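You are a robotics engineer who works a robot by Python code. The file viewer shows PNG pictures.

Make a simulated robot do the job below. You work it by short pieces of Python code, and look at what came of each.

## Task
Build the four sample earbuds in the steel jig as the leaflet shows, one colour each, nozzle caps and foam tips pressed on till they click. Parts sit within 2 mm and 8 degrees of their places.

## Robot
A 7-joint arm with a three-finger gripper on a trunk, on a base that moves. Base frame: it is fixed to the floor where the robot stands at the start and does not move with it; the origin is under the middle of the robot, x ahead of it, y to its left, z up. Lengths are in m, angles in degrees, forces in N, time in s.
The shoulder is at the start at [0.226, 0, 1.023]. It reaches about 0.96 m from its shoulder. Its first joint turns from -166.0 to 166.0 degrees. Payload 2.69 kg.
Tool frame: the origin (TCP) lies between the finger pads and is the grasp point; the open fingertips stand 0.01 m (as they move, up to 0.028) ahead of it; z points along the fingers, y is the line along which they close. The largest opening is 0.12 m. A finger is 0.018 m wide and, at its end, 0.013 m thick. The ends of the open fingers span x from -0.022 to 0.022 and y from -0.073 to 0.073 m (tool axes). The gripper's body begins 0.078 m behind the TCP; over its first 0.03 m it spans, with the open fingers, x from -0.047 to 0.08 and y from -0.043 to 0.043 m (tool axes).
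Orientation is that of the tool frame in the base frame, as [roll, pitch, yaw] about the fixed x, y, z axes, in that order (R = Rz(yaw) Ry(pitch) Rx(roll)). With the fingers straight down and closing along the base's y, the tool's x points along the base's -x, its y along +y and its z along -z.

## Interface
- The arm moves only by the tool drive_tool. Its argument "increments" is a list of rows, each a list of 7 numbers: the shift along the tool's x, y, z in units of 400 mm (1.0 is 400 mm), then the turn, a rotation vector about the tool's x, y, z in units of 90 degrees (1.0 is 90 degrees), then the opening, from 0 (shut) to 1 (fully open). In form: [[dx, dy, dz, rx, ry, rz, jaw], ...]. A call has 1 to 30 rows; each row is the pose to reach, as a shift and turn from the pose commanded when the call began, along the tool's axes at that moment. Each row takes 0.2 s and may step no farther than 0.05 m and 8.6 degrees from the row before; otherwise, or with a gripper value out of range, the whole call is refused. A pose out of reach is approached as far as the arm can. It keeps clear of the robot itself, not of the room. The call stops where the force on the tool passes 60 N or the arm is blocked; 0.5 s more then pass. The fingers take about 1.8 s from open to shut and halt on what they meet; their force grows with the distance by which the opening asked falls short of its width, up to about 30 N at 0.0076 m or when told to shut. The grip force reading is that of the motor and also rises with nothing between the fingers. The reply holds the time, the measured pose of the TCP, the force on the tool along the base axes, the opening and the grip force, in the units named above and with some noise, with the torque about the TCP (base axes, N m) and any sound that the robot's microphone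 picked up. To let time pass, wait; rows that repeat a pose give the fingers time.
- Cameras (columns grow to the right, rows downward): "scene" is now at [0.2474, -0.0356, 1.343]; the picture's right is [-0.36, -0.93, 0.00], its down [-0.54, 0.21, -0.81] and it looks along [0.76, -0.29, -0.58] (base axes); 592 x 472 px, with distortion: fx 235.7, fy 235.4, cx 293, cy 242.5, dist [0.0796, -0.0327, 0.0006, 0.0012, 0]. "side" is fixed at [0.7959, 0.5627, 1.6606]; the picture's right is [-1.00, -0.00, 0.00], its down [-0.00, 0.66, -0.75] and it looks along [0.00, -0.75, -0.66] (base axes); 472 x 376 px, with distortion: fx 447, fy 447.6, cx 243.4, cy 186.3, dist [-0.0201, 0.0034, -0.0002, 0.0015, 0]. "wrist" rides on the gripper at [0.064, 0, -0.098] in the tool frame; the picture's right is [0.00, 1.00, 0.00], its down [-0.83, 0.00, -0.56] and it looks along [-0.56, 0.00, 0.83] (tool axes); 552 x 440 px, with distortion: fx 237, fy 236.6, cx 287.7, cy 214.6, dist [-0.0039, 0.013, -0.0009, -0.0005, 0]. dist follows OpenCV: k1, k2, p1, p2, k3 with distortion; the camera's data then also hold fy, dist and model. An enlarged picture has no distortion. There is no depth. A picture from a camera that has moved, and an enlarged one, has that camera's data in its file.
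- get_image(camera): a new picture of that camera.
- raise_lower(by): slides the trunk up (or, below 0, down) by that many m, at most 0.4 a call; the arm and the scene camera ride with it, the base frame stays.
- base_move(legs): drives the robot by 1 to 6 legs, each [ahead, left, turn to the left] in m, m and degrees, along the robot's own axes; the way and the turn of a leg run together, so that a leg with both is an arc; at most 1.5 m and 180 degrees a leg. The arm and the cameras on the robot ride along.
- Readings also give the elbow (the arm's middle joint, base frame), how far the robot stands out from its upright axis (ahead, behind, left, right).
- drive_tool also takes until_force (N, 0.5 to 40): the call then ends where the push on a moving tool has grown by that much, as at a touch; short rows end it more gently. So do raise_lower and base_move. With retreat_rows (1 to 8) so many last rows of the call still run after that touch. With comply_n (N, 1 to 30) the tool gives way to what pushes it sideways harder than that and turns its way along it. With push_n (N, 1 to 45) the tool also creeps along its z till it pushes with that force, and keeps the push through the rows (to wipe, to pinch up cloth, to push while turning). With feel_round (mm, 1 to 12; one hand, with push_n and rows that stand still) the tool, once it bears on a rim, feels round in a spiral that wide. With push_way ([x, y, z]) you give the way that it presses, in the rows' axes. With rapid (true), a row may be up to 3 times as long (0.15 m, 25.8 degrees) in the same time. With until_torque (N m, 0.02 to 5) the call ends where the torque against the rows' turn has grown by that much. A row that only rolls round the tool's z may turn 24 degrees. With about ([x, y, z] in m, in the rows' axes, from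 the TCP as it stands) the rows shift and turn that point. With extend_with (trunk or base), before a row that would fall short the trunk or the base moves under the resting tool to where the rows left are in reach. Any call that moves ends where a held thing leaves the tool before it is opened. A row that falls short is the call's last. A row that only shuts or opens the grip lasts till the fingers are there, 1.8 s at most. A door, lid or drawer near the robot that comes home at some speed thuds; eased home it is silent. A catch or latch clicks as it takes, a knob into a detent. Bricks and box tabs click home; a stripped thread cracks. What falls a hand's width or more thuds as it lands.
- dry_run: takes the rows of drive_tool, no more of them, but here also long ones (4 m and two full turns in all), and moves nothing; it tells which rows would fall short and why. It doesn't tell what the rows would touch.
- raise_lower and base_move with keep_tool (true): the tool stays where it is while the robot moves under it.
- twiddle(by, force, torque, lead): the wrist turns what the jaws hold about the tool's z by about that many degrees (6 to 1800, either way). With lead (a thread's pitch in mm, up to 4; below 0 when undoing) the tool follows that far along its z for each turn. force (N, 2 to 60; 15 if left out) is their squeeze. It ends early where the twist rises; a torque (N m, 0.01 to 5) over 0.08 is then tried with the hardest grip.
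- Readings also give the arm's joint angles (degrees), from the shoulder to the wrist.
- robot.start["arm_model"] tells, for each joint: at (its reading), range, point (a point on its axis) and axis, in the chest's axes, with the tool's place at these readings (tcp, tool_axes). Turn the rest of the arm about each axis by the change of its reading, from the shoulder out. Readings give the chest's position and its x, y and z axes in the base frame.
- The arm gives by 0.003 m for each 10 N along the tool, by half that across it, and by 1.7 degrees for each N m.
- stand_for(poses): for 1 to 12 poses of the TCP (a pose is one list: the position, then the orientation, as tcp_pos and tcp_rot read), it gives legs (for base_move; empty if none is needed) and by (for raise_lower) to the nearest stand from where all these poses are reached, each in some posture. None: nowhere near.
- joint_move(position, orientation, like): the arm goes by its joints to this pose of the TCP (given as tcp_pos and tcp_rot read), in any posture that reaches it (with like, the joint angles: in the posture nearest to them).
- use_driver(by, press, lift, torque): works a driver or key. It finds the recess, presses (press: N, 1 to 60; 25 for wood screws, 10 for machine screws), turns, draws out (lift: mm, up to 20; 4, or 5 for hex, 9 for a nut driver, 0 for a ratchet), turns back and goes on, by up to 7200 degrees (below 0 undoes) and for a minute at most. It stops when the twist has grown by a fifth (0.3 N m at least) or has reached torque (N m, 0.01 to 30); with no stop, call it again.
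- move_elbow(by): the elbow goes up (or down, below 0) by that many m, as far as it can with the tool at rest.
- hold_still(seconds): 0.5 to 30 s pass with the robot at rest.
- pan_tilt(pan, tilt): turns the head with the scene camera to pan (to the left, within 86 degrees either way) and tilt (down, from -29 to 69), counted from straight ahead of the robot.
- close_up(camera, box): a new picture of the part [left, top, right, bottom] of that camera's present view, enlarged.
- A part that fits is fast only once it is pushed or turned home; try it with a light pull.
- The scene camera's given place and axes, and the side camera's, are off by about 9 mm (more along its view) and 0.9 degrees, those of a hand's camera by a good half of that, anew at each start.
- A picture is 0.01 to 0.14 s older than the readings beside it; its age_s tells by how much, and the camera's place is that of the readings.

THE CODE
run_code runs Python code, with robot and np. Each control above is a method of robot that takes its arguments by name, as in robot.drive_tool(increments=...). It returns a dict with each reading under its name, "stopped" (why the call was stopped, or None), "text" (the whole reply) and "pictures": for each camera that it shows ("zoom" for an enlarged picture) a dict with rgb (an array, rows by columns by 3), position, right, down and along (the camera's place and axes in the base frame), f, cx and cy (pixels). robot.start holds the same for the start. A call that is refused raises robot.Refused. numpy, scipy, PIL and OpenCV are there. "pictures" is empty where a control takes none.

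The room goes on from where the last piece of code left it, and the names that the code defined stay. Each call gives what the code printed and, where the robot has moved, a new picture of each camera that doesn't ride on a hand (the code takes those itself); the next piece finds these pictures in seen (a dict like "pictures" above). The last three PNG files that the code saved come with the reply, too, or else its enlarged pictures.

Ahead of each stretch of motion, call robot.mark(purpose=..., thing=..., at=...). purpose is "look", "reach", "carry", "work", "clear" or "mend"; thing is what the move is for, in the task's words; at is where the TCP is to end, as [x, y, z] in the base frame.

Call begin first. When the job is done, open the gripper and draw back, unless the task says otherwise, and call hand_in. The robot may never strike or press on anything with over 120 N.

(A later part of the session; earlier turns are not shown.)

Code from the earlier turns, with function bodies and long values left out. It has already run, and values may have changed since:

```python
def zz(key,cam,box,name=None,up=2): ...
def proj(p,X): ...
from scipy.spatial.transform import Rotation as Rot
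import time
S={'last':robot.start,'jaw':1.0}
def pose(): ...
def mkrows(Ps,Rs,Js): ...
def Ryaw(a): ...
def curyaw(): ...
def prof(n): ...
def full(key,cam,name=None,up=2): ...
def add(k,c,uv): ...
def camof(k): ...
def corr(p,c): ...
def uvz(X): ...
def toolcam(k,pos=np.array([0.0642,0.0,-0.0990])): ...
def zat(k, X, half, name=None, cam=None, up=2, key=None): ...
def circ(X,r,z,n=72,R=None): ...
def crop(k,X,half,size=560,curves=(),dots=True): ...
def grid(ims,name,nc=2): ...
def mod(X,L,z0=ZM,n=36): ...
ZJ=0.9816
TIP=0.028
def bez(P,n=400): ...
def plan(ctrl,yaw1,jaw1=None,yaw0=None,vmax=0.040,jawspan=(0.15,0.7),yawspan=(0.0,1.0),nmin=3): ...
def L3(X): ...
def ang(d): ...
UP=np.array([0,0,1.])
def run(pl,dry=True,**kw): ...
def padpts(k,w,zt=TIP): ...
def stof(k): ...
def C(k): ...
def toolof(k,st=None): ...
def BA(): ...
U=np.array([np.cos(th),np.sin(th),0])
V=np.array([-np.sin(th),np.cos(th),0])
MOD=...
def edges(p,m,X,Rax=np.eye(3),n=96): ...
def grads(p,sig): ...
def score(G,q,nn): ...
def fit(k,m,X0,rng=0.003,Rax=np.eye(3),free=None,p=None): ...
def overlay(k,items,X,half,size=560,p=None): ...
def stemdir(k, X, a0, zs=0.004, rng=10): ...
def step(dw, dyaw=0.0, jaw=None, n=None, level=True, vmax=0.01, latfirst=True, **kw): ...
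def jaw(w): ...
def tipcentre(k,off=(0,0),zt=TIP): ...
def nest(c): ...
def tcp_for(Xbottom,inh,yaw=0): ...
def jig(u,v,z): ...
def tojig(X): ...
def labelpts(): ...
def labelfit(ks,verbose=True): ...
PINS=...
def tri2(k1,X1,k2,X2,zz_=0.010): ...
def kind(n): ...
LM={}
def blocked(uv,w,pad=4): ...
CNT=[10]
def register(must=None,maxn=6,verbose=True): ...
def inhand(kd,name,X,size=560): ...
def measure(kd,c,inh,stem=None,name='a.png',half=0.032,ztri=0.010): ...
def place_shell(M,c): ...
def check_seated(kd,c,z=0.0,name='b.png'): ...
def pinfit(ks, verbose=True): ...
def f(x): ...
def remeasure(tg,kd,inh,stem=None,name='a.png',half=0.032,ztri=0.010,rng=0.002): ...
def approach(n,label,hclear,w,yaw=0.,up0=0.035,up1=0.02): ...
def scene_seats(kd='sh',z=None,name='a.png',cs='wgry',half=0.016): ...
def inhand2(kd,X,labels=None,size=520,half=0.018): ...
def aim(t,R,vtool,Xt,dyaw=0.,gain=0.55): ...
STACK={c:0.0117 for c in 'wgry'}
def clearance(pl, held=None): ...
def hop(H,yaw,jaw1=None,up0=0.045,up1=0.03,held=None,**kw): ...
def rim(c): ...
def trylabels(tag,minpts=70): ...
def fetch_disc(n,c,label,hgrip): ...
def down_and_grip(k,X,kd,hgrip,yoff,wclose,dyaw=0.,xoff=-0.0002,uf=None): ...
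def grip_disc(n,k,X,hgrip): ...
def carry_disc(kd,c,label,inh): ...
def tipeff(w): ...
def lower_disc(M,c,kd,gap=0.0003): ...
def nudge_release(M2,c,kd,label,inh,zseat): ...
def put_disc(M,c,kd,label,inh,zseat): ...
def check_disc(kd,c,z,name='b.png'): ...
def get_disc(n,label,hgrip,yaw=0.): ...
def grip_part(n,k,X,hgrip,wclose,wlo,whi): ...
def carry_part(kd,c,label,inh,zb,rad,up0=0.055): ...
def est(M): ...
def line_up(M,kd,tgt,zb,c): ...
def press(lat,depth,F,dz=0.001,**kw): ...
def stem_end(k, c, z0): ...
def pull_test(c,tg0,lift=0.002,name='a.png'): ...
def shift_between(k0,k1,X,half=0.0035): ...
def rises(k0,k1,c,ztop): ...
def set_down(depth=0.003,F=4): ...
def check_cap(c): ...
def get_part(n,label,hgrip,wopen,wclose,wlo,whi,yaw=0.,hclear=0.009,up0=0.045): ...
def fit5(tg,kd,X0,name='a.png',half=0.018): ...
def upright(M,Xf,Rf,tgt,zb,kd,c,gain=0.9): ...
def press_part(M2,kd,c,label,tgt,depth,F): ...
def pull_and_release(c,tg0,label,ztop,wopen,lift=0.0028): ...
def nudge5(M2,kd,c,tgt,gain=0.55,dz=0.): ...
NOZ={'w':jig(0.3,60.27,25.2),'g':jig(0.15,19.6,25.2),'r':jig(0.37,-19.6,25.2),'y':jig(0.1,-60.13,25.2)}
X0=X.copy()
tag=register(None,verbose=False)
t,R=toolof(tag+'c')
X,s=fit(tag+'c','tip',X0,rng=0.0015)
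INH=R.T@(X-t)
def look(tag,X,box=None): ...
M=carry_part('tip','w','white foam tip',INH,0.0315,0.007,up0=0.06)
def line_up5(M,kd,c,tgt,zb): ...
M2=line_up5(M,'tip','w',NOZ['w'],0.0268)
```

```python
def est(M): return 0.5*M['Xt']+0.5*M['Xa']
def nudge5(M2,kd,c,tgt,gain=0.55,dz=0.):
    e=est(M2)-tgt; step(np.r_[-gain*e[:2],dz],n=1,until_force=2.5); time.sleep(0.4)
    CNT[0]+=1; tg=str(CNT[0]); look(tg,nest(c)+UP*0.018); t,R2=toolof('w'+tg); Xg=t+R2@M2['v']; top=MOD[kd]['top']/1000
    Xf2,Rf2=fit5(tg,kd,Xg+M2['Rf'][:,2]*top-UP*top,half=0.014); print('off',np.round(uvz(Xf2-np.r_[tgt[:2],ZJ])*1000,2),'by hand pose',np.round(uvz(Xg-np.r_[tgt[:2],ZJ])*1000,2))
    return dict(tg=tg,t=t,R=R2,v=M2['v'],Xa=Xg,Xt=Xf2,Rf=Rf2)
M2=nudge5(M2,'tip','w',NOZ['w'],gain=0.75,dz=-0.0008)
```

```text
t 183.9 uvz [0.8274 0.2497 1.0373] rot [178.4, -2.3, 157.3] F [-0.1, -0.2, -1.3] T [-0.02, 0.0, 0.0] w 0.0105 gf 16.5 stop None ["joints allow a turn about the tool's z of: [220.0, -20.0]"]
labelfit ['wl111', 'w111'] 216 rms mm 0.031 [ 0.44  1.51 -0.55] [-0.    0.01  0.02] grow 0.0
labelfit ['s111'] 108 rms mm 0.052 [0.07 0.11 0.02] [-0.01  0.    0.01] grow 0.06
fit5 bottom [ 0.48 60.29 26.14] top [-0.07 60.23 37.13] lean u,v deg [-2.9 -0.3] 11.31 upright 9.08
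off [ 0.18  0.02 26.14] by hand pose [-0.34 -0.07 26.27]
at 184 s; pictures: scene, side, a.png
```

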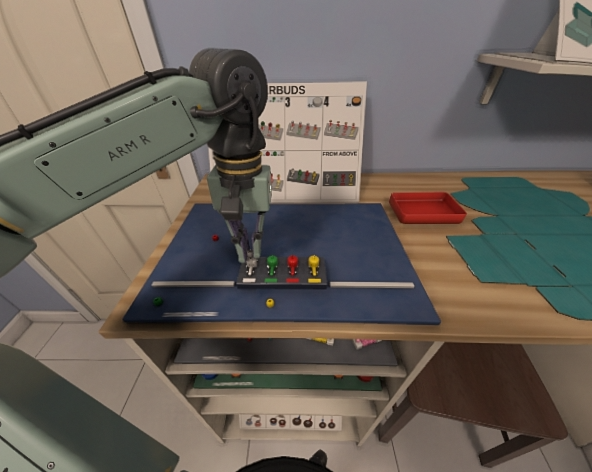

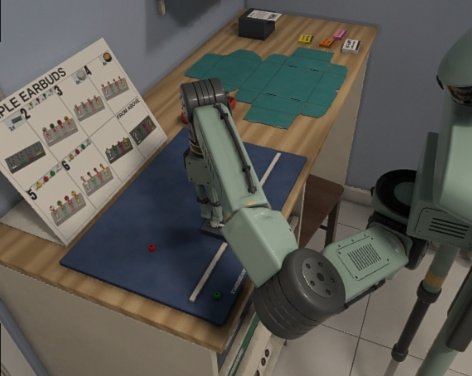

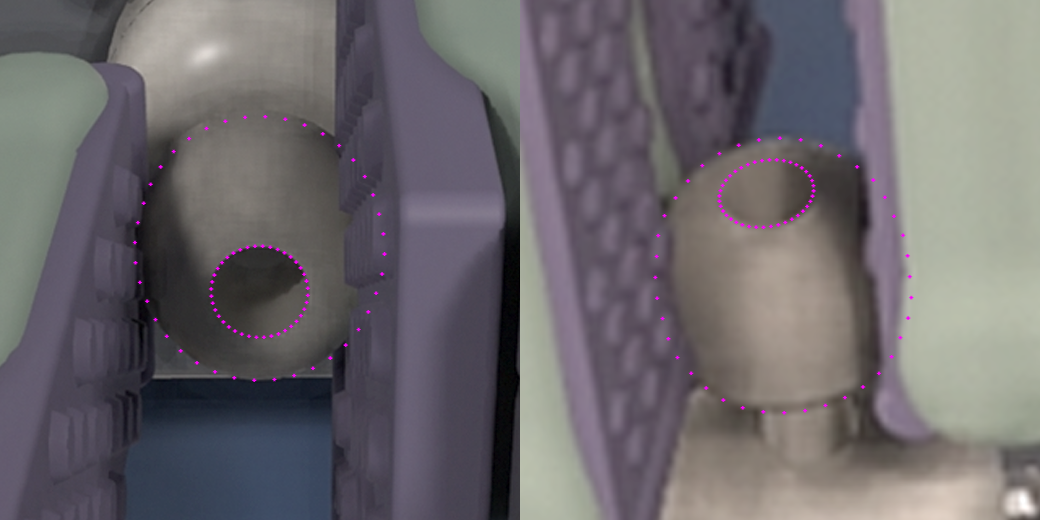

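```python
def press_part(M2,kd,c,label,tgt,depth,F,dz=0.001):
    robot.mark(purpose='work',thing=label,at=L3(pose()[0]-UP*(depth-0.0045)))
    e=est(M2)-tgt; r=press(-0.5*e,depth,F,dz=dz); snap='heard' in r['text']
    CNT[0]+=1; tg=str(CNT[0]); look(tg,nest(c)+UP*0.016); t,R=toolof('w'+tg); Xg=t+R@M2['v']
    Xf,Rf=fit5(tg,kd,Xg,half=0.018); print('by hand pose',tojig(Xg),'fingertip',tojig(t+R@[0,0,TIP]),'snap',snap); return snap,tg,Xf,Rf
snap,tg,Xf,Rf=press_part(M2,'tip','w','white foam tip',NOZ['w'],0.0125,9)
```

```text
t 187.4 uvz [0.8256 0.2502 1.0284] rot [178.4, -2.3, 157.3] F [0.4, -0.5, 2.1] T [0.01, -0.01, 0.0] w 0.0105 gf 15.8 stop stopped in row 14: the force on the tool changed by as much as was asked; the commanded pose now lies on the row's line, as far along as the tool got ["joints allow a turn about the tool's z of: [220.0, -30.0]", 'heard: snap', "stopped in row 14: the force on the tool changed by as much as was asked; the commanded pose now lies on the row's line, as far along as the tool got"]
labelfit ['wl112', 'w112'] 216 rms mm 0.026 [-0.33  1.01  0.17] [-0.01 -0.02  0.04] grow 0.01
labelfit ['s112'] 108 rms mm 0.051 [-0.02  0.18  0.13] [-0.01  0.    0.01] grow 0.07
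fit5 bottom [-0.28 59.8  17.69] top [-0.31 59.76 28.69] lean u,v deg [-0.1 -0.2] 11.87 upright 11.13
by hand pose [-0.38 59.82 18.07] fingertip [-0.75 59.   19.66] snap True
at 187 s; pictures: scene, side, a.png
```

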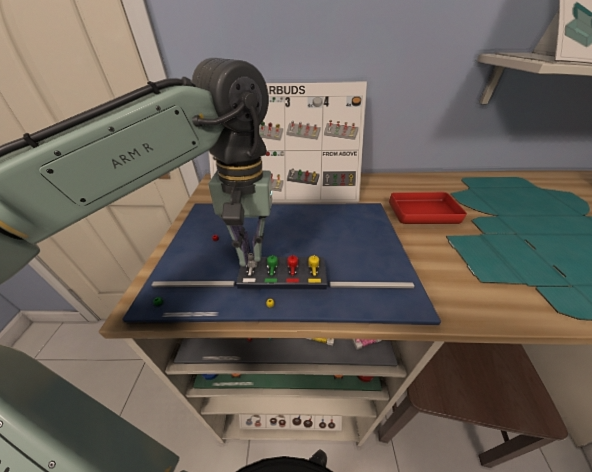

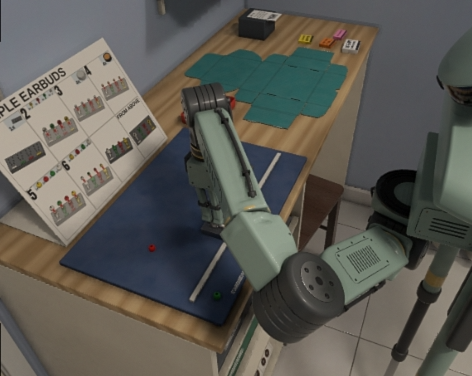

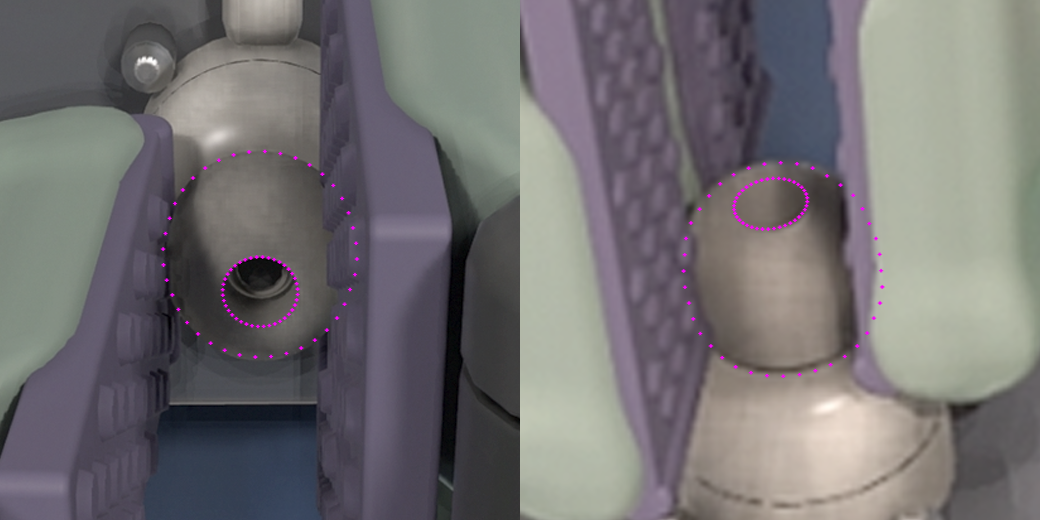

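```python
def check_tip(c):
    Xa,Xb,Xt=check_seated('tip',c,0.018); STACK[c]=0.0295; LM.pop('cap_on'+c,None)
ok=pull_and_release('w',tg,'white foam tip',0.0287,0.020)
if ok: check_tip('w')
```

```text
t 188.3 uvz [0.826  0.2494 1.0305] rot [178.4, -2.3, 157.3] F [-0.5, 0.9, -0.5] T [-0.01, 0.02, 0.01] w 0.0105 gf 16.5 stop None ["joints allow a turn about the tool's z of: [220.0, -30.0]"]
stem, top rose by 2.5 2.53
t 189.1 uvz [0.8247 0.25   1.0282] rot [178.4, -2.3, 157.3] F [0.0, 0.9, 0.5] T [0.01, -0.04, 0.02] w 0.0105 gf 16.3 stop None ["joints allow a turn about the tool's z of: [220.0, -30.0]"]
t 189.8 uvz [0.8263 0.2491 1.0274] rot [178.4, -2.3, 157.3] F [-0.7, 0.4, -0.8] T [0.03, 0.02, -0.01] w 0.02 gf 0.1 stop None ['mean force: [-0.03, -0.27, 0.93]', "joints allow a turn about the tool's z of: [220.0, -30.0]"]
labelfit ['wl114', 'w114'] 216 rms mm 0.031 [ 0.03  0.55 -0.29] [-0.    0.05 -0.03] grow 0.0
labelfit ['s114'] 108 rms mm 0.055 [0.09 0.1  0.03] [-0.01  0.   -0.01] grow 0.06
seated: wrist [-0.33 59.73 18.  ] 6.6 scene [-0.3  59.75 18.  ] 6.9 tri [-0.35 59.73 18.06]
at 190 s; pictures: scene, side, a.png, b.png
```

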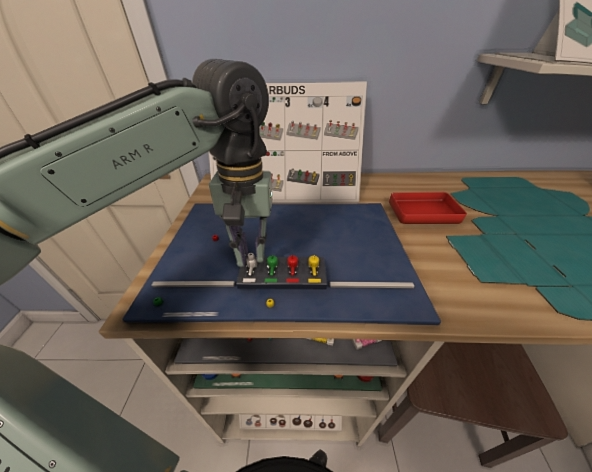

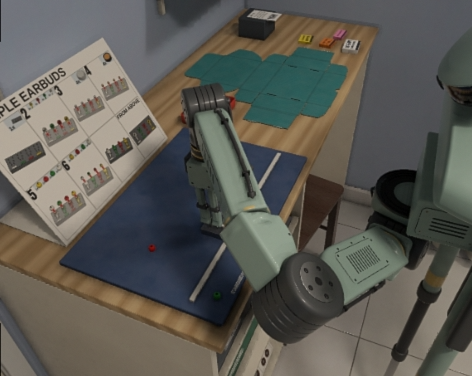

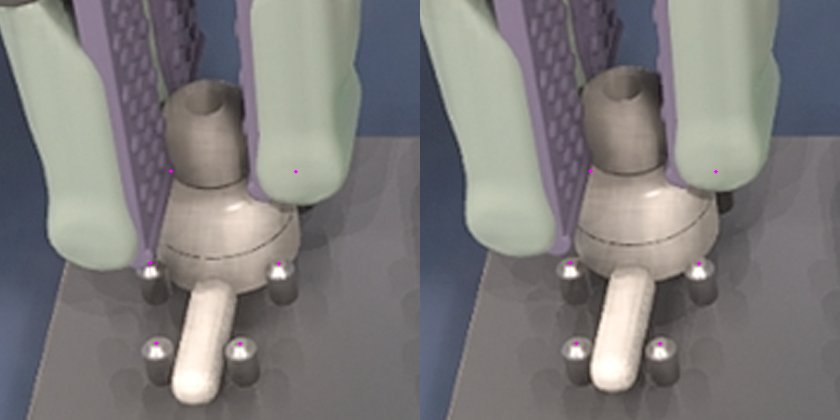

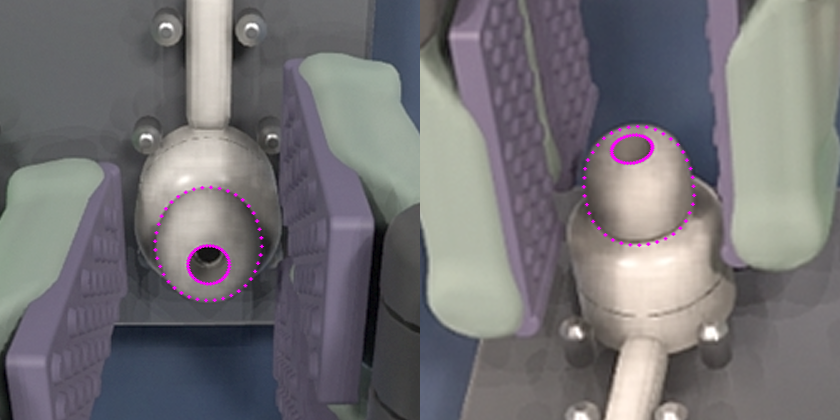

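```python
INH=get_part('tip_g','green foam tip',0.0027,0.020,0.0060,0.0095,0.0135,hclear=0.010)
M=carry_part('tip','g','green foam tip',INH,0.0315,0.007,up0=0.06)
M2=line_up5(M,'tip','g',NOZ['g'],0.0268)
```

```text
rows 8 clear 6.0 ('w', 1) extra 0.008
t 191.9 uvz [0.7478 0.4056 1.0148] rot [179.9, -0.1, 156.9] F [-1.2, 0.6, 0.3] T [0.03, 0.01, 0.03] w 0.02 gf 0.1 stop None ["joints allow a turn about the tool's z of: [200.0, -30.0]"]
register [('tip_g', 5.7), ('tip_r', 7.0)] res mm [ 0.12  0.01 -0.1  -0.02] shift uvz [-1.17  0.93 -0.36] vs reading [ 0.95 -0.52  0.79] rot [ 0.   -0.01  0.02]
in tool [-0.42 -1.03 50.09] [-101.7, 106.3, 62.5, 117.9, -118.1, -105.1, -22.7]
in tool [-0.42 -1.03 50.09] 5.7
descend [  0.24  -1.42 -19.39] tilt [-0.    0.03  0.  ]
t 193.2 uvz [0.7497 0.4038 0.9954] rot [179.9, -0.1, 156.9] F [-0.3, -0.2, -0.1] T [0.0, 0.01, 0.02] w 0.02 gf 0.0 stop None ["joints allow a turn about the tool's z of: [200.0, -30.0]"]
t 194.1 uvz [0.7497 0.4037 0.9954] rot [179.9, -0.1, 156.9] F [-0.1, 0.4, -0.6] T [0.01, 0.03, 0.02] w 0.0109 gf 16.4 stop None ['mean force: [0.12, -0.34, -0.06]', "joints allow a turn about the tool's z of: [200.0, -30.0]"]
in hand [-0.36  0.82 30.44] 3.6
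rows 10 clear 7.8 ('g', 9) extra 0
t 196.6 uvz [0.8254 0.2096 1.0443] rot [179.8, -0.1, 156.9] F [-0.2, -0.3, -0.9] T [-0.01, -0.03, 0.0] w 0.0109 gf 16.5 stop None ["joints allow a turn about the tool's z of: [230.0, -10.0]"]
labelfit ['wl117', 'w117'] 252 rms mm 0.023 [-0.02  0.54 -0.83] [-0.  0.  0.] grow 0.01
labelfit ['s117'] 139 rms mm 0.046 [-0.08  0.24  0.71] [-0.01 -0.   -0.  ] grow 0.07
guess [-0.01 19.73 32.75] wrist [ 0.05 19.65 32.75] 4.6 scene [ 0.1  19.59 32.75] 5.1 tri [ 0.06 19.62 32.78] in hand [-0.43  0.74 30.44] tip [-0.37 18.9  35.19] axis [-0.    0.19]
fit5 bottom [ 0.71 19.29 32.66] top [ 0.06 19.7  43.64] lean u,v deg [-3.4  2.1] 14.08 upright 13.02
line up [ 1.8  2.9 -0. ] [ 0.98 -0.65 -5.88]
t 197.6 uvz [0.827  0.2087 1.0389] rot [178.3, -2.8, 157.0] F [-0.5, -0.9, 0.3] T [0.0, 0.0, -0.01] w 0.0109 gf 16.3 stop None ["joints allow a turn about the tool's z of: [230.0, -10.0]"]
labelfit ['wl118', 'w118'] 252 rms mm 0.029 [ 0.08  1.5  -0.6 ] [-0.   -0.    0.06] grow 0.0
labelfit ['s118'] 138 rms mm 0.046 [-0.14  0.22  0.32] [-0.01 -0.    0.  ] grow 0.07
fit5 bottom [ 0.25 20.04 27.59] top [ 0.43 19.6  38.58] lean u,v deg [ 0.9 -2.3] 12.4 upright 12.08
off [ 0.1   0.44 27.59] by hand pose [ 0.59 -0.15 27.2 ]
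at 198 s; pictures: scene, side, c.png, b.png, a.png
```

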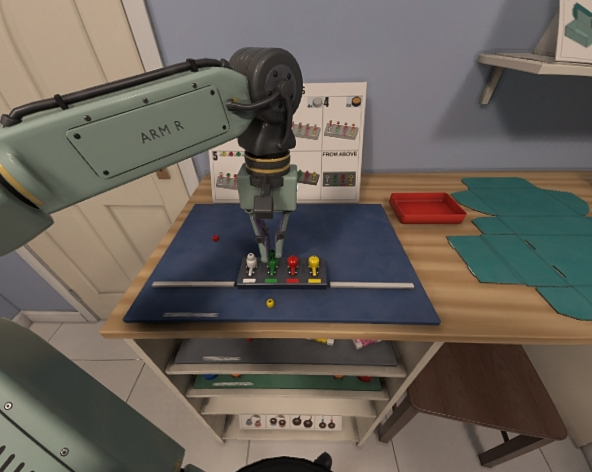

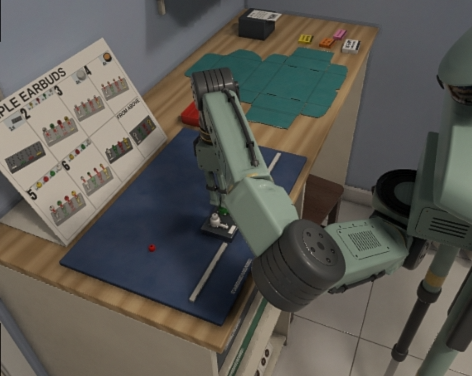

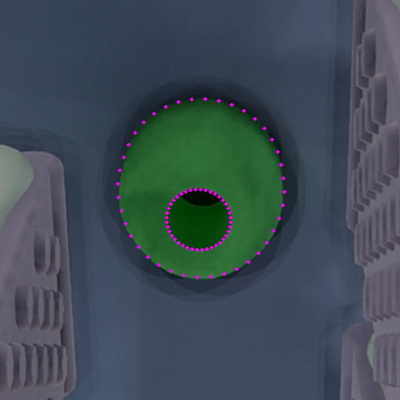

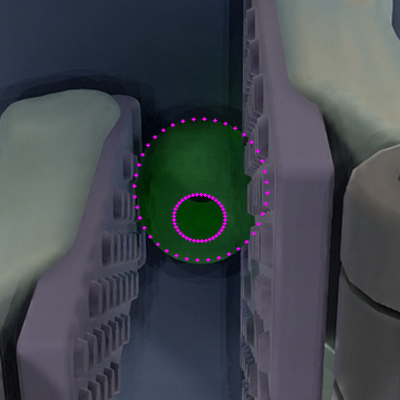

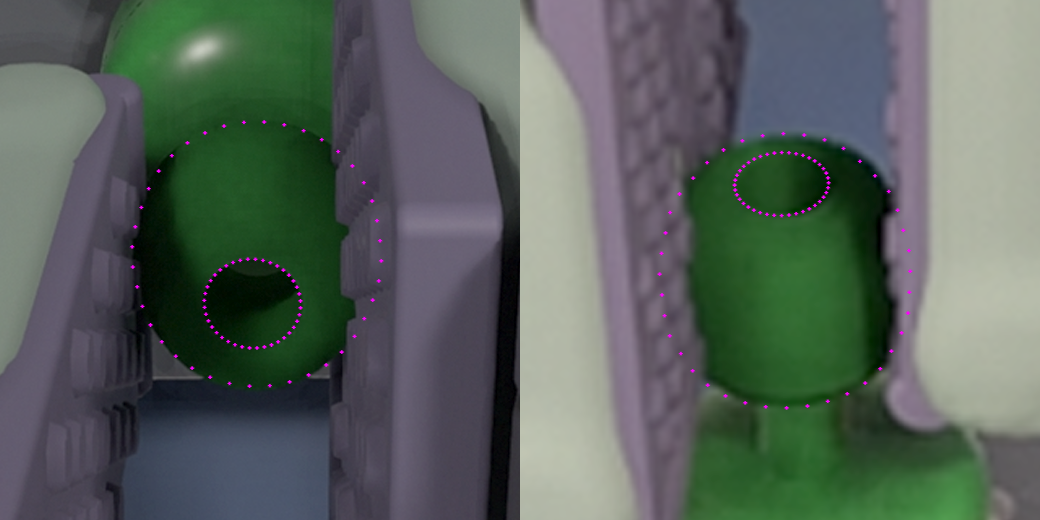

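```python
snap,tg,Xf,Rf=press_part(M2,'tip','g','green foam tip',NOZ['g'],0.0135,9)
```

```text
t 201.3 uvz [0.8259 0.2106 1.0295] rot [178.4, -2.7, 157.2] F [0.4, 0.4, 2.1] T [0.03, -0.02, 0.01] w 0.0109 gf 16.5 stop stopped in row 15: the force on the tool changed by as much as was asked; the commanded pose now lies on the row's line, as far along as the tool got ["joints allow a turn about the tool's z of: [230.0, -10.0]", 'heard: snap', "stopped in row 15: the force on the tool changed by as much as was asked; the commanded pose now lies on the row's line, as far along as the tool got"]
labelfit ['wl119', 'w119'] 252 rms mm 0.026 [-0.17  1.   -0.39] [-0.    0.    0.04] grow 0.0
labelfit ['s119'] 138 rms mm 0.054 [-0.1   0.27  0.64] [-0.01 -0.   -0.  ] grow 0.07
fit5 bottom [ 0.16 20.09 17.6 ] top [ 0.41 19.73 28.59] lean u,v deg [ 1.3 -1.9] 12.55 upright 11.43
by hand pose [ 0.71 19.57 17.31] fingertip [-0.26 19.11 19.87] snap True
at 201 s; pictures: scene, side, a.png
```

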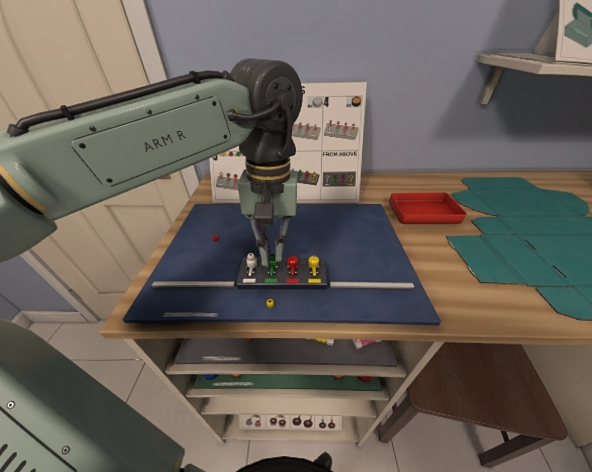

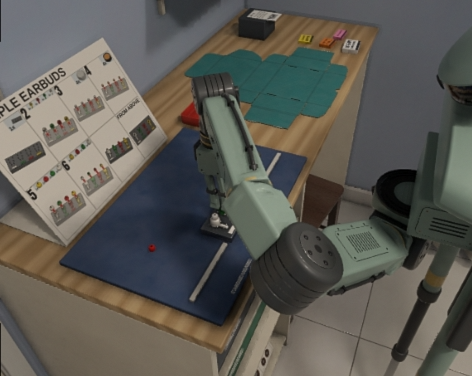

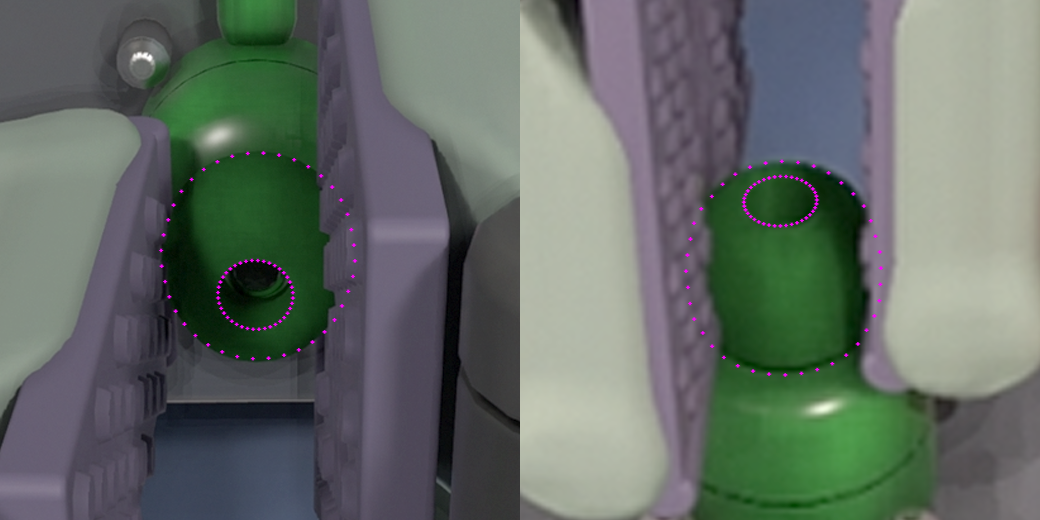

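```python
ok=pull_and_release('g',tg,'green foam tip',0.0287,0.020); assert ok
check_tip('g'); fit5(str(CNT[0]),'tip',np.r_[NOZ['g'][:2],ZJ+0.018],'c.png')
def line_up5(M,kd,c,tgt,zb):
    Xf,Rf=fit5(M['tg'],kd,est(M),half=0.014); top=MOD[kd]['top']/1000
    ax=Rf[:,2]+np.radians(2.0)*U-np.radians(1.6)*V; ax/=np.linalg.norm(ax)   # the fingers hide part of the outline and bias the lean
    Xf=Xf+Rf[:,2]*top-ax*top; lean=np.degrees(np.linalg.norm(ax[:2]))
    t,R=M['t'],M['R']; v=R.T@(Xf-t); rv=(0.8 if lean>2.2 else 0.0)*np.cross(ax,UP); S['tiltfix']=rv; Rn=Rot.from_rotvec(rv).as_matrix()@R
    assert lean<9
    dw=np.r_[tgt[:2],ZJ+zb]-Rn@v-t
    print('line up',round(lean,1),np.round(np.degrees(uvz(rv)),1),np.round(uvz(dw)*1000,2))
    step(dw,n=3,latfirst=lean<=2.2,until_force=2.5); time.sleep(0.4)
    CNT[0]+=1; tg=str(CNT[0]); look(tg,nest(c)+UP*(zb+0.004)); t,R2=toolof('w'+tg); Xg=t+R2@v; ax=R2@R.T@ax
    Xf2,Rf2=fit5(tg,kd,Xg+ax*top-UP*top,half=0.014); Xf2=Xf2+Rf2[:,2]*top-ax*top
    print('off',np.round(uvz(Xf2-np.r_[tgt[:2],ZJ])*1000,2),'by hand pose',np.round(uvz(Xg-np.r_[tgt[:2],ZJ])*1000,2))
    return dict(tg=tg,t=t,R=R2,v=v,Xa=Xg,Xt=Xf2,Rf=np.stack([ax]*3,1))
INH=get_part('tip_r','red foam tip',0.0027,0.020,0.0060,0.0095,0.0135,hclear=0.010)
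M=carry_part('tip','r','red foam tip',INH,0.0315,0.007,up0=0.06)
M2=line_up5(M,'tip','r',NOZ['r'],0.0268)
```

```text
t 202.0 uvz [0.8265 0.2097 1.0323] rot [178.3, -2.7, 157.0] F [-0.6, -0.1, 0.2] T [-0.04, 0.01, 0.04] w 0.0109 gf 15.7 stop None ["joints allow a turn about the tool's z of: [230.0, -10.0]"]
stem, top rose by 2.54 2.49
t 202.8 uvz [0.8269 0.2099 1.0286] rot [178.3, -2.8, 157.1] F [0.1, 0.6, 0.9] T [0.01, 0.0, 0.0] w 0.0109 gf 15.8 stop None ["joints allow a turn about the tool's z of: [230.0, -10.0]"]
t 203.4 uvz [0.8271 0.2085 1.0275] rot [178.3, -2.8, 157.1] F [0.2, 0.0, 0.7] T [0.0, -0.02, 0.02] w 0.02 gf 0.1 stop None ['mean force: [-0.16, 0.3, 0.51]', "joints allow a turn about the tool's z of: [230.0, -10.0]"]
labelfit ['wl121', 'w121'] 252 rms mm 0.025 [-0.04  0.2  -0.99] [-0.   -0.02  0.12] grow 0.0
labelfit ['s121'] 144 rms mm 0.063 [0.   0.11 0.18] [-0.01  0.    0.01] grow 0.08
seated: wrist [-0.18 20.22 18.  ] 5.9 scene [-0.11 20.23 18.  ] 6.2 tri [-0.22 20.21 18.11]
fit5 bottom [-0.21 20.33 18.16] top [-0.22 20.22 29.16] lean u,v deg [-0.  -0.6] 16.82 upright 9.74
rows 8 clear 6.0 ('g', 1) extra 0.008
t 205.5 uvz [0.9194 0.3526 1.0155] rot [179.9, 0.0, 157.2] F [0.2, 0.3, -0.5] T [-0.03, -0.01, 0.0] w 0.02 gf 0.1 stop None ["joints allow a turn about the tool's z of: [200.0, -80.0]"]
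register [('tip_r', 5.6)] res mm [ 0.01 -0.01] shift uvz [-0.34  1.27 -0.18] vs reading [-0.3   0.67 -0.98] rot [0. 0. 0.]
in tool [-1.04 -1.78 49.02] [-71.8, 108.4, 72.9, 95.0, -110.4, -104.5, -27.5]
in tool [-1.04 -1.78 49.02] 5.6
descend [  0.89  -2.1  -18.32] tilt [-0.05  0.07  0.  ]
t 206.9 uvz [0.9206 0.3506 0.997 ] rot [179.9, 0.1, 157.2] F [-0.4, 0.3, 0.0] T [0.01, -0.01, -0.01] w 0.02 gf 0.0 stop None ["joints allow a turn about the tool's z of: [200.0, -90.0]"]
t 208.0 uvz [0.9206 0.3506 0.9971] rot [179.9, 0.1, 157.2] F [-0.2, -0.3, 0.4] T [0.06, 0.04, -0.02] w 0.0107 gf 16.4 stop None ['mean force: [-0.17, -0.31, 0.12]', "joints allow a turn about the tool's z of: [200.0, -90.0]"]
in hand [ 0.03  0.91 30.44] 3.4
rows 9 clear 8.0 ('r', 8) extra 0
t 210.3 uvz [0.8261 0.1709 1.0445] rot [-179.8, -0.1, 157.1] F [0.5, 0.7, -0.1] T [0.0, 0.03, 0.0] w 0.0107 gf 17.0 stop None ["joints allow a turn about the tool's z of: [240.0, -30.0]"]
labelfit ['wl124', 'w124'] 252 rms mm 0.023 [ 0.87 -0.26 -0.9 ] [ 0.   -0.01  0.01] grow 0.01
labelfit ['s124'] 137 rms mm 0.048 [0.   0.12 0.21] [-0.01  0.   -0.  ] grow 0.06
guess [ -0.55 -19.32  33.34] wrist [ -0.61 -19.32  33.34] 4.3 scene [ -1.32 -19.4   33.34] 5.4 tri [ -0.06 -19.35  32.17] in hand [ 0.1   0.92 30.44] tip [ -0.51 -20.23  35.78] axis [-0.11 -0.1 ]
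fit5 bottom [  0.19 -19.53  31.9 ] top [  0.22 -19.28  42.89] lean u,v deg [0.2 1.3] 14.61 upright 13.7
line up 2.2 [0. 0. 0.] [ 0.57 -0.38 -5.1 ]
t 211.2 uvz [0.8256 0.1719 1.0395] rot [-179.7, -0.2, 157.1] F [1.3, -0.3, -0.6] T [0.0, -0.01, 0.03] w 0.0107 gf 16.8 stop None ["joints allow a turn about the tool's z of: [240.0, -30.0]"]
labelfit ['wl125', 'w125'] 252 rms mm 0.02 [ 0.06  0.15 -1.14] [ 0.   -0.01  0.04] grow 0.01
labelfit ['s125'] 137 rms mm 0.042 [-0.12  0.32  0.52] [-0.01 -0.   -0.  ] grow 0.06
fit5 bottom [  1.16 -19.66  25.75] top [  1.16 -19.32  36.75] lean u,v deg [-0.   1.8] 13.28 upright 12.96
off [ 0.36  0.32 25.76] by hand pose [ 0.19  0.31 26.04]
at 211 s; pictures: scene, side, c.png, b.png, a.png
```

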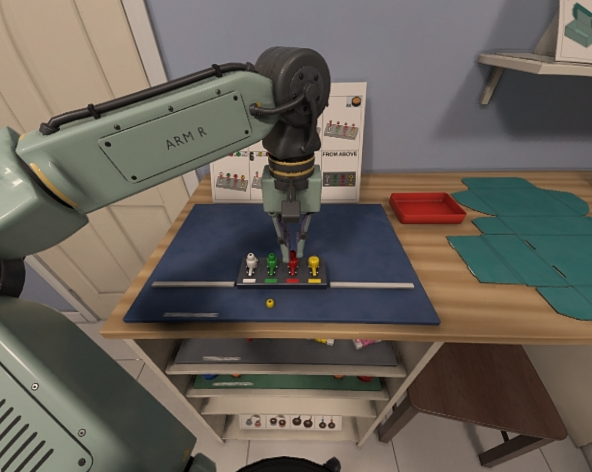

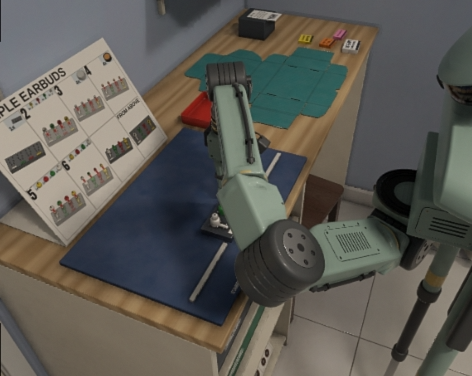

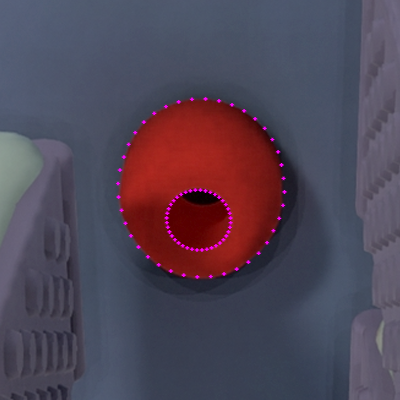

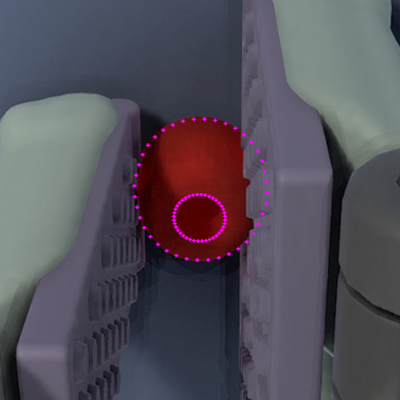

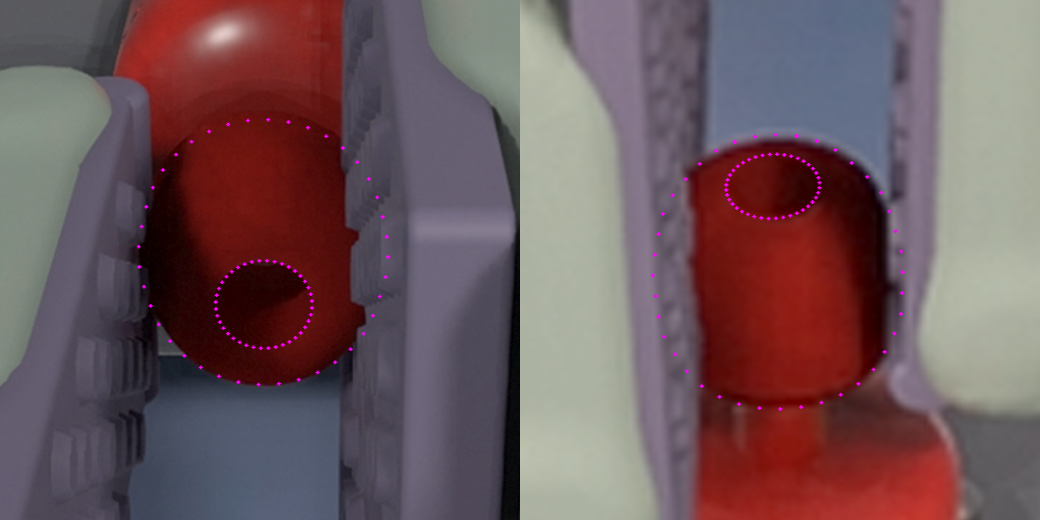

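```python
M2['Xa']=M2['Xt']=NOZ['r']+U*0.0009+V*0.0003
snap,tg,Xf,Rf=press_part(M2,'tip','r','red foam tip',NOZ['r'],0.0125,9)
```

```text
t 214.2 uvz [0.8266 0.1709 1.0293] rot [-179.7, 0.0, 157.1] F [-0.7, 1.3, 7.1] T [0.02, -0.01, -0.02] w 0.0107 gf 16.6 stop None ["joints allow a turn about the tool's z of: [240.0, -30.0]", 'heard: snap']
labelfit ['wl126', 'w126'] 252 rms mm 0.026 [ 0.19 -0.35  0.06] [ 0.   -0.01  0.02] grow 0.01
labelfit ['s126'] 137 rms mm 0.046 [-0.01  0.15  0.3 ] [-0.01  0.    0.01] grow 0.06
fit5 bottom [  1.68 -19.65  17.06] top [  1.65 -19.45  28.06] lean u,v deg [-0.2  1. ] 13.12 upright 11.41
by hand pose [  1.14 -19.43  17.36] fingertip [  0.81 -20.43  21.24] snap True
at 214 s; pictures: scene, side, a.png
```

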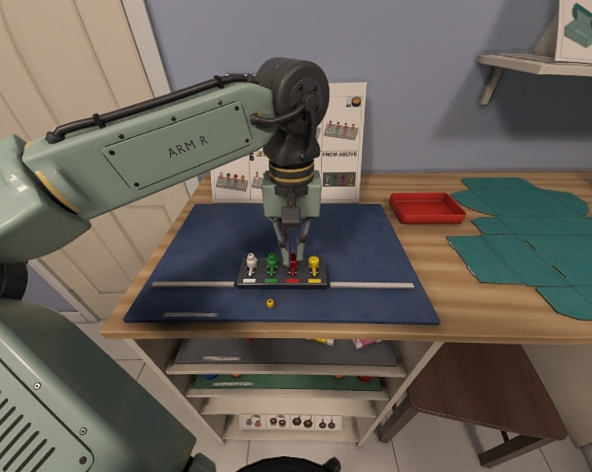

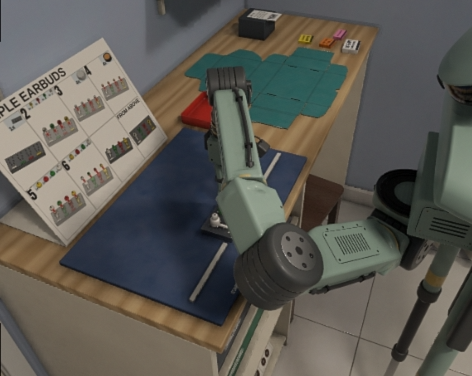

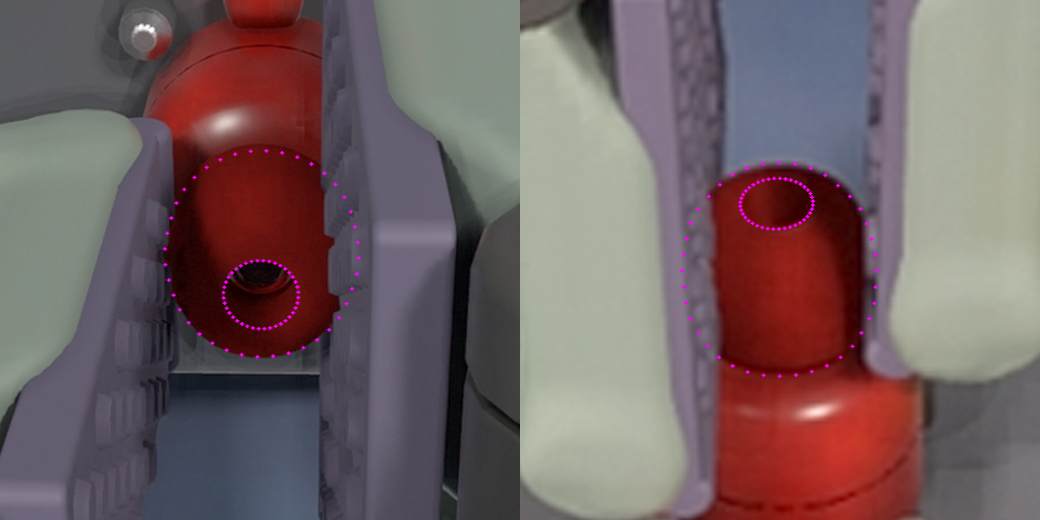

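```python
def pull_and_release(c,tg0,label,ztop,wopen,lift=0.0028):
    pre=max(0,S['last']['ft_force'][2]-1.5)*0.0003
    step(UP*(lift+pre),n=2,latfirst=False); time.sleep(0.3)
    CNT[0]+=1; k='sp%d'%CNT[0]; zat('s2',nest(c)+UP*0.016,0.03,key=k); labelfit(k,verbose=False)
    a,b=rises('s'+tg0,k,c,ztop); print('stem, top rose by',a,b)
    grid([overlay(kk,[PINS],nest(c)-U*0.006+UP*0.014,0.028,size=420) for kk in ('s'+tg0,k)],'a.png')
    if not(b>0.5 and abs(a-b)<0.45): print('NOT RELEASED'); return False
    press(np.zeros(3),lift-0.0002,3,dz=0.0013)
    robot.mark(purpose='clear',thing=label,at=L3(pose()[0]+UP*0.02))
    jaw(wopen); time.sleep(0.4); return True
ok=pull_and_release('r',tg,'red foam tip',0.0287,0.020); assert ok
check_tip('r'); fit5(str(CNT[0]),'tip',np.r_[NOZ['r'][:2],ZJ+0.018],'c.png');
```

```text
t 214.9 uvz [0.8271 0.1715 1.0311] rot [-179.8, -0.1, 157.1] F [-0.5, -0.3, -0.2] T [-0.01, 0.03, -0.03] w 0.0107 gf 16.6 stop None ["joints allow a turn about the tool's z of: [240.0, -30.0]"]
stem, top rose by 1.35 1.32
t 216.1 uvz [0.8261 0.1713 1.03  ] rot [-179.8, -0.1, 157.1] F [0.2, 0.9, 1.0] T [-0.01, 0.01, -0.02] w 0.0107 gf 16.9 stop stopped in row 3: the force on the tool changed by as much as was asked; the commanded pose now lies on the row's line, as far along as the tool got ["joints allow a turn about the tool's z of: [240.0, -40.0]", "stopped in row 3: the force on the tool changed by as much as was asked; the commanded pose now lies on the row's line, as far along as the tool got"]
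t 216.7 uvz [0.8261 0.1713 1.03  ] rot [-179.8, -0.1, 157.1] F [0.1, -0.2, -0.3] T [0.0, 0.01, 0.01] w 0.02 gf 0.0 stop None ['mean force: [0.47, 0.03, 0.32]', "joints allow a turn about the tool's z of: [240.0, -40.0]"]
labelfit ['wl128', 'w128'] 252 rms mm 0.019 [ 0.78 -0.03 -0.99] [ 0.    0.01 -0.01] grow 0.01
labelfit ['s128'] 137 rms mm 0.052 [-0.01  0.12  0.33] [-0.01  0.    0.  ] grow 0.08
seated: wrist [  0.26 -19.92  18.  ] 5.6 scene [  0.25 -19.97  18.  ] 6.7 tri [  0.28 -19.94  17.96]
fit5 bottom [  0.28 -19.9   18.05] top [  0.25 -19.91  29.05] lean u,v deg [-0.2 -0. ] 17.92 upright 14.24
at 217 s; pictures: scene, side, a.png, b.png, c.png
```

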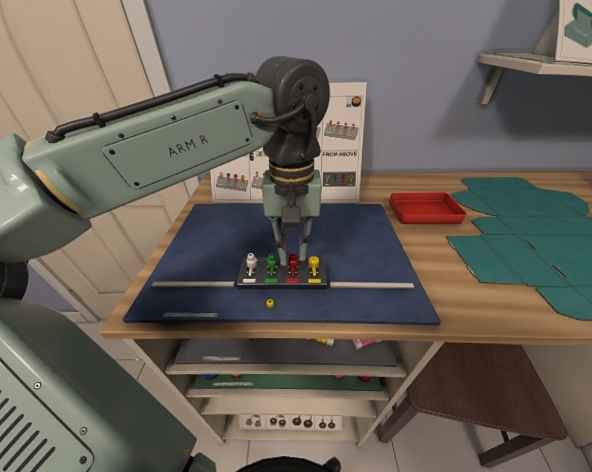

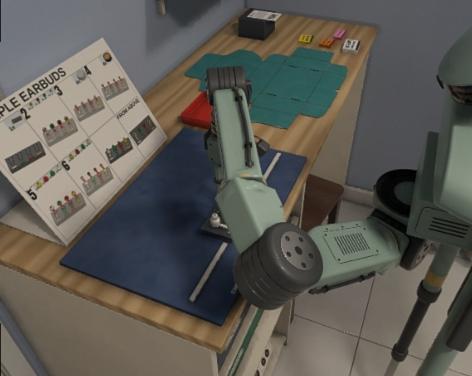

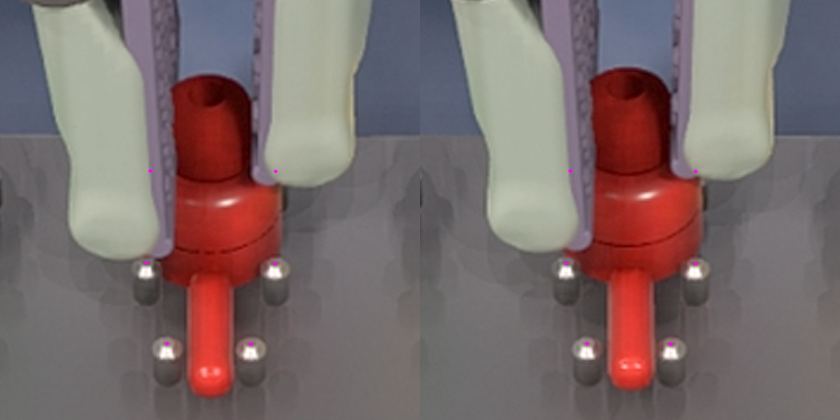

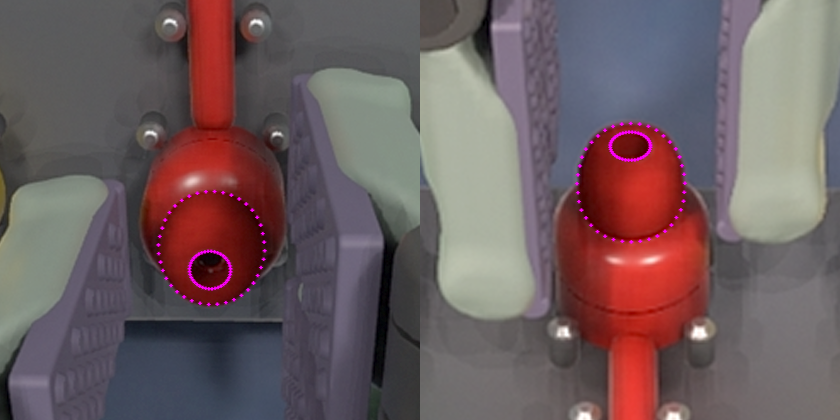

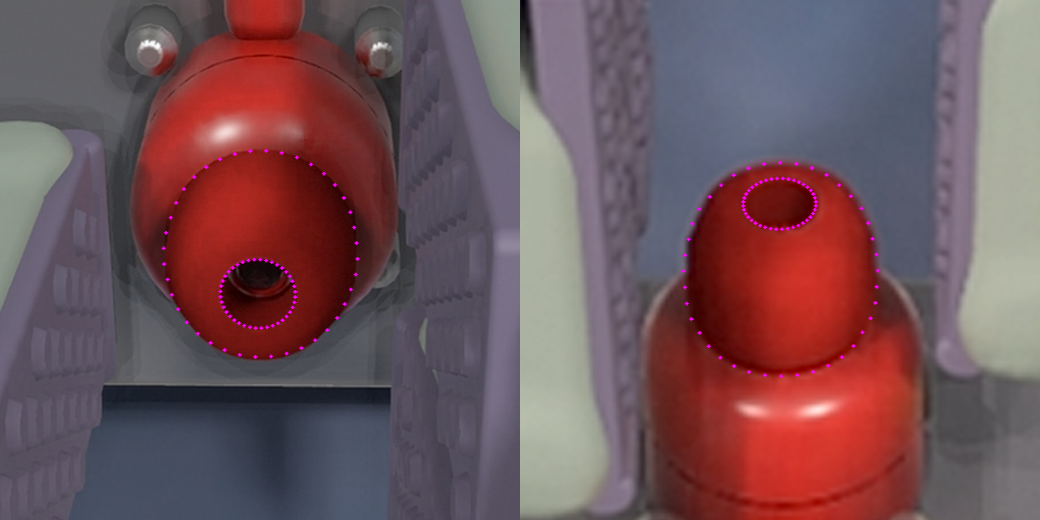

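```python
INH=get_part('tip_y','yellow foam tip',0.0027,0.020,0.0060,0.0095,0.0135,hclear=0.012)
M=carry_part('tip','y','yellow foam tip',INH,0.0315,0.007,up0=0.06)
M2=line_up5(M,'tip','y',NOZ['y'],0.0270)
```

```text
rows 7 clear 6.7 ('r', 1) extra 0
t 218.5 uvz [0.7479 0.2101 1.0153] rot [-179.8, -0.1, 157.1] F [-1.0, 0.3, 0.7] T [0.01, 0.02, -0.03] w 0.02 gf 0.2 stop None ["joints allow a turn about the tool's z of: [240.0, -20.0]"]
register [('tip_y', 6.2)] res mm [0.01 0.01] shift uvz [0.43 0.92 0.15] vs reading [-0.57  0.25 -0.29] rot [-0.  0.  0.]
in tool [ 1.41  0.05 49.51] [-78.7, 106.8, 54.7, 130.9, -126.8, -103.1, -60.7]
labelfit ['r129L'] 53 rms mm 0.075 [ 0.96  0.72 -0.63] [-0.    0.    0.01] grow 0.07
labels minus parts [-0.17  0.05  0.77] 144
in tool [ 1.16  0.02 50.13] 6.2
descend [ -1.38  -0.52 -19.43] tilt [ 0.1  -0.06  0.  ]
t 219.9 uvz [0.7448 0.2099 0.9986] rot [-179.8, -0.1, 157.1] F [0.2, 0.7, 0.5] T [0.03, -0.06, 0.01] w 0.02 gf 0.1 stop None ["joints allow a turn about the tool's z of: [240.0, -30.0]"]
t 221.0 uvz [0.7449 0.2098 0.9984] rot [179.7, -0.1, 157.1] F [-0.3, 0.3, -0.7] T [0.0, -0.02, 0.01] w 0.0107 gf 16.4 stop None ['mean force: [0.21, 0.09, 0.21]', "joints allow a turn about the tool's z of: [240.0, -30.0]"]
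labelfit ['r130L'] 57 rms mm 0.13 [0.78 0.28 1.4 ] [-0.   -0.    0.03] grow 0.13
labels minus parts [ 1.01  0.78 -1.01] 144
in hand [-0.4   0.69 32.48] 3.9
rows 7 clear 8.4 ('y', 6) extra 0
t 222.9 uvz [0.8252 0.1306 1.0447] rot [180.0, 0.1, 157.0] F [0.5, 0.2, -0.5] T [0.01, 0.0, -0.03] w 0.0107 gf 16.3 stop None ["joints allow a turn about the tool's z of: [240.0, -110.0]"]
labelfit ['wl131', 'w131'] 216 rms mm 0.023 [ 0.87  0.27 -0.77] [-0.   -0.01  0.08] grow 0.01
labelfit ['s131'] 102 rms mm 0.047 [-0.06  0.07  0.19] [-0.   -0.    0.01] grow 0.07
guess [ -0.1  -60.47  31.44] wrist [ -0.21 -60.41  31.44] 4.7 scene [ -0.33 -60.42  31.44] 5.1 tri [ -0.12 -60.43  31.25] in hand [-0.29  0.75 32.48] tip [ -0.51 -61.15  35.92] axis [ 0.12 -0.15]
fit5 bottom [  0.42 -60.73  31.02] top [  0.05 -60.38  42.01] lean u,v deg [-1.9  1.9] 13.53 upright 13.01
line up 0.3 [0. 0. 0.] [ 0.06  0.3  -4.01]
t 223.7 uvz [0.8251 0.1312 1.0415] rot [180.0, 0.2, 157.0] F [-0.4, -0.4, 0.6] T [-0.01, 0.03, 0.01] w 0.0107 gf 15.7 stop None ["joints allow a turn about the tool's z of: [240.0, -110.0]"]
labelfit ['wl132', 'w132'] 216 rms mm 0.025 [ 0.69 -0.42 -0.24] [ 0.   -0.04  0.04] grow 0.01
labelfit ['s132'] 102 rms mm 0.044 [-0.04  0.11  0.23] [-0.01 -0.   -0.01] grow 0.06
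fit5 bottom [  0.47 -60.02  27.19] top [  0.12 -59.76  38.18] lean u,v deg [-1.8  1.4] 13.47 upright 13.08
off [ 0.01  0.32 27.18] by hand pose [ 0.1   0.35 27.05]
at 224 s; pictures: scene, side, c.png, b.png, a.png
```

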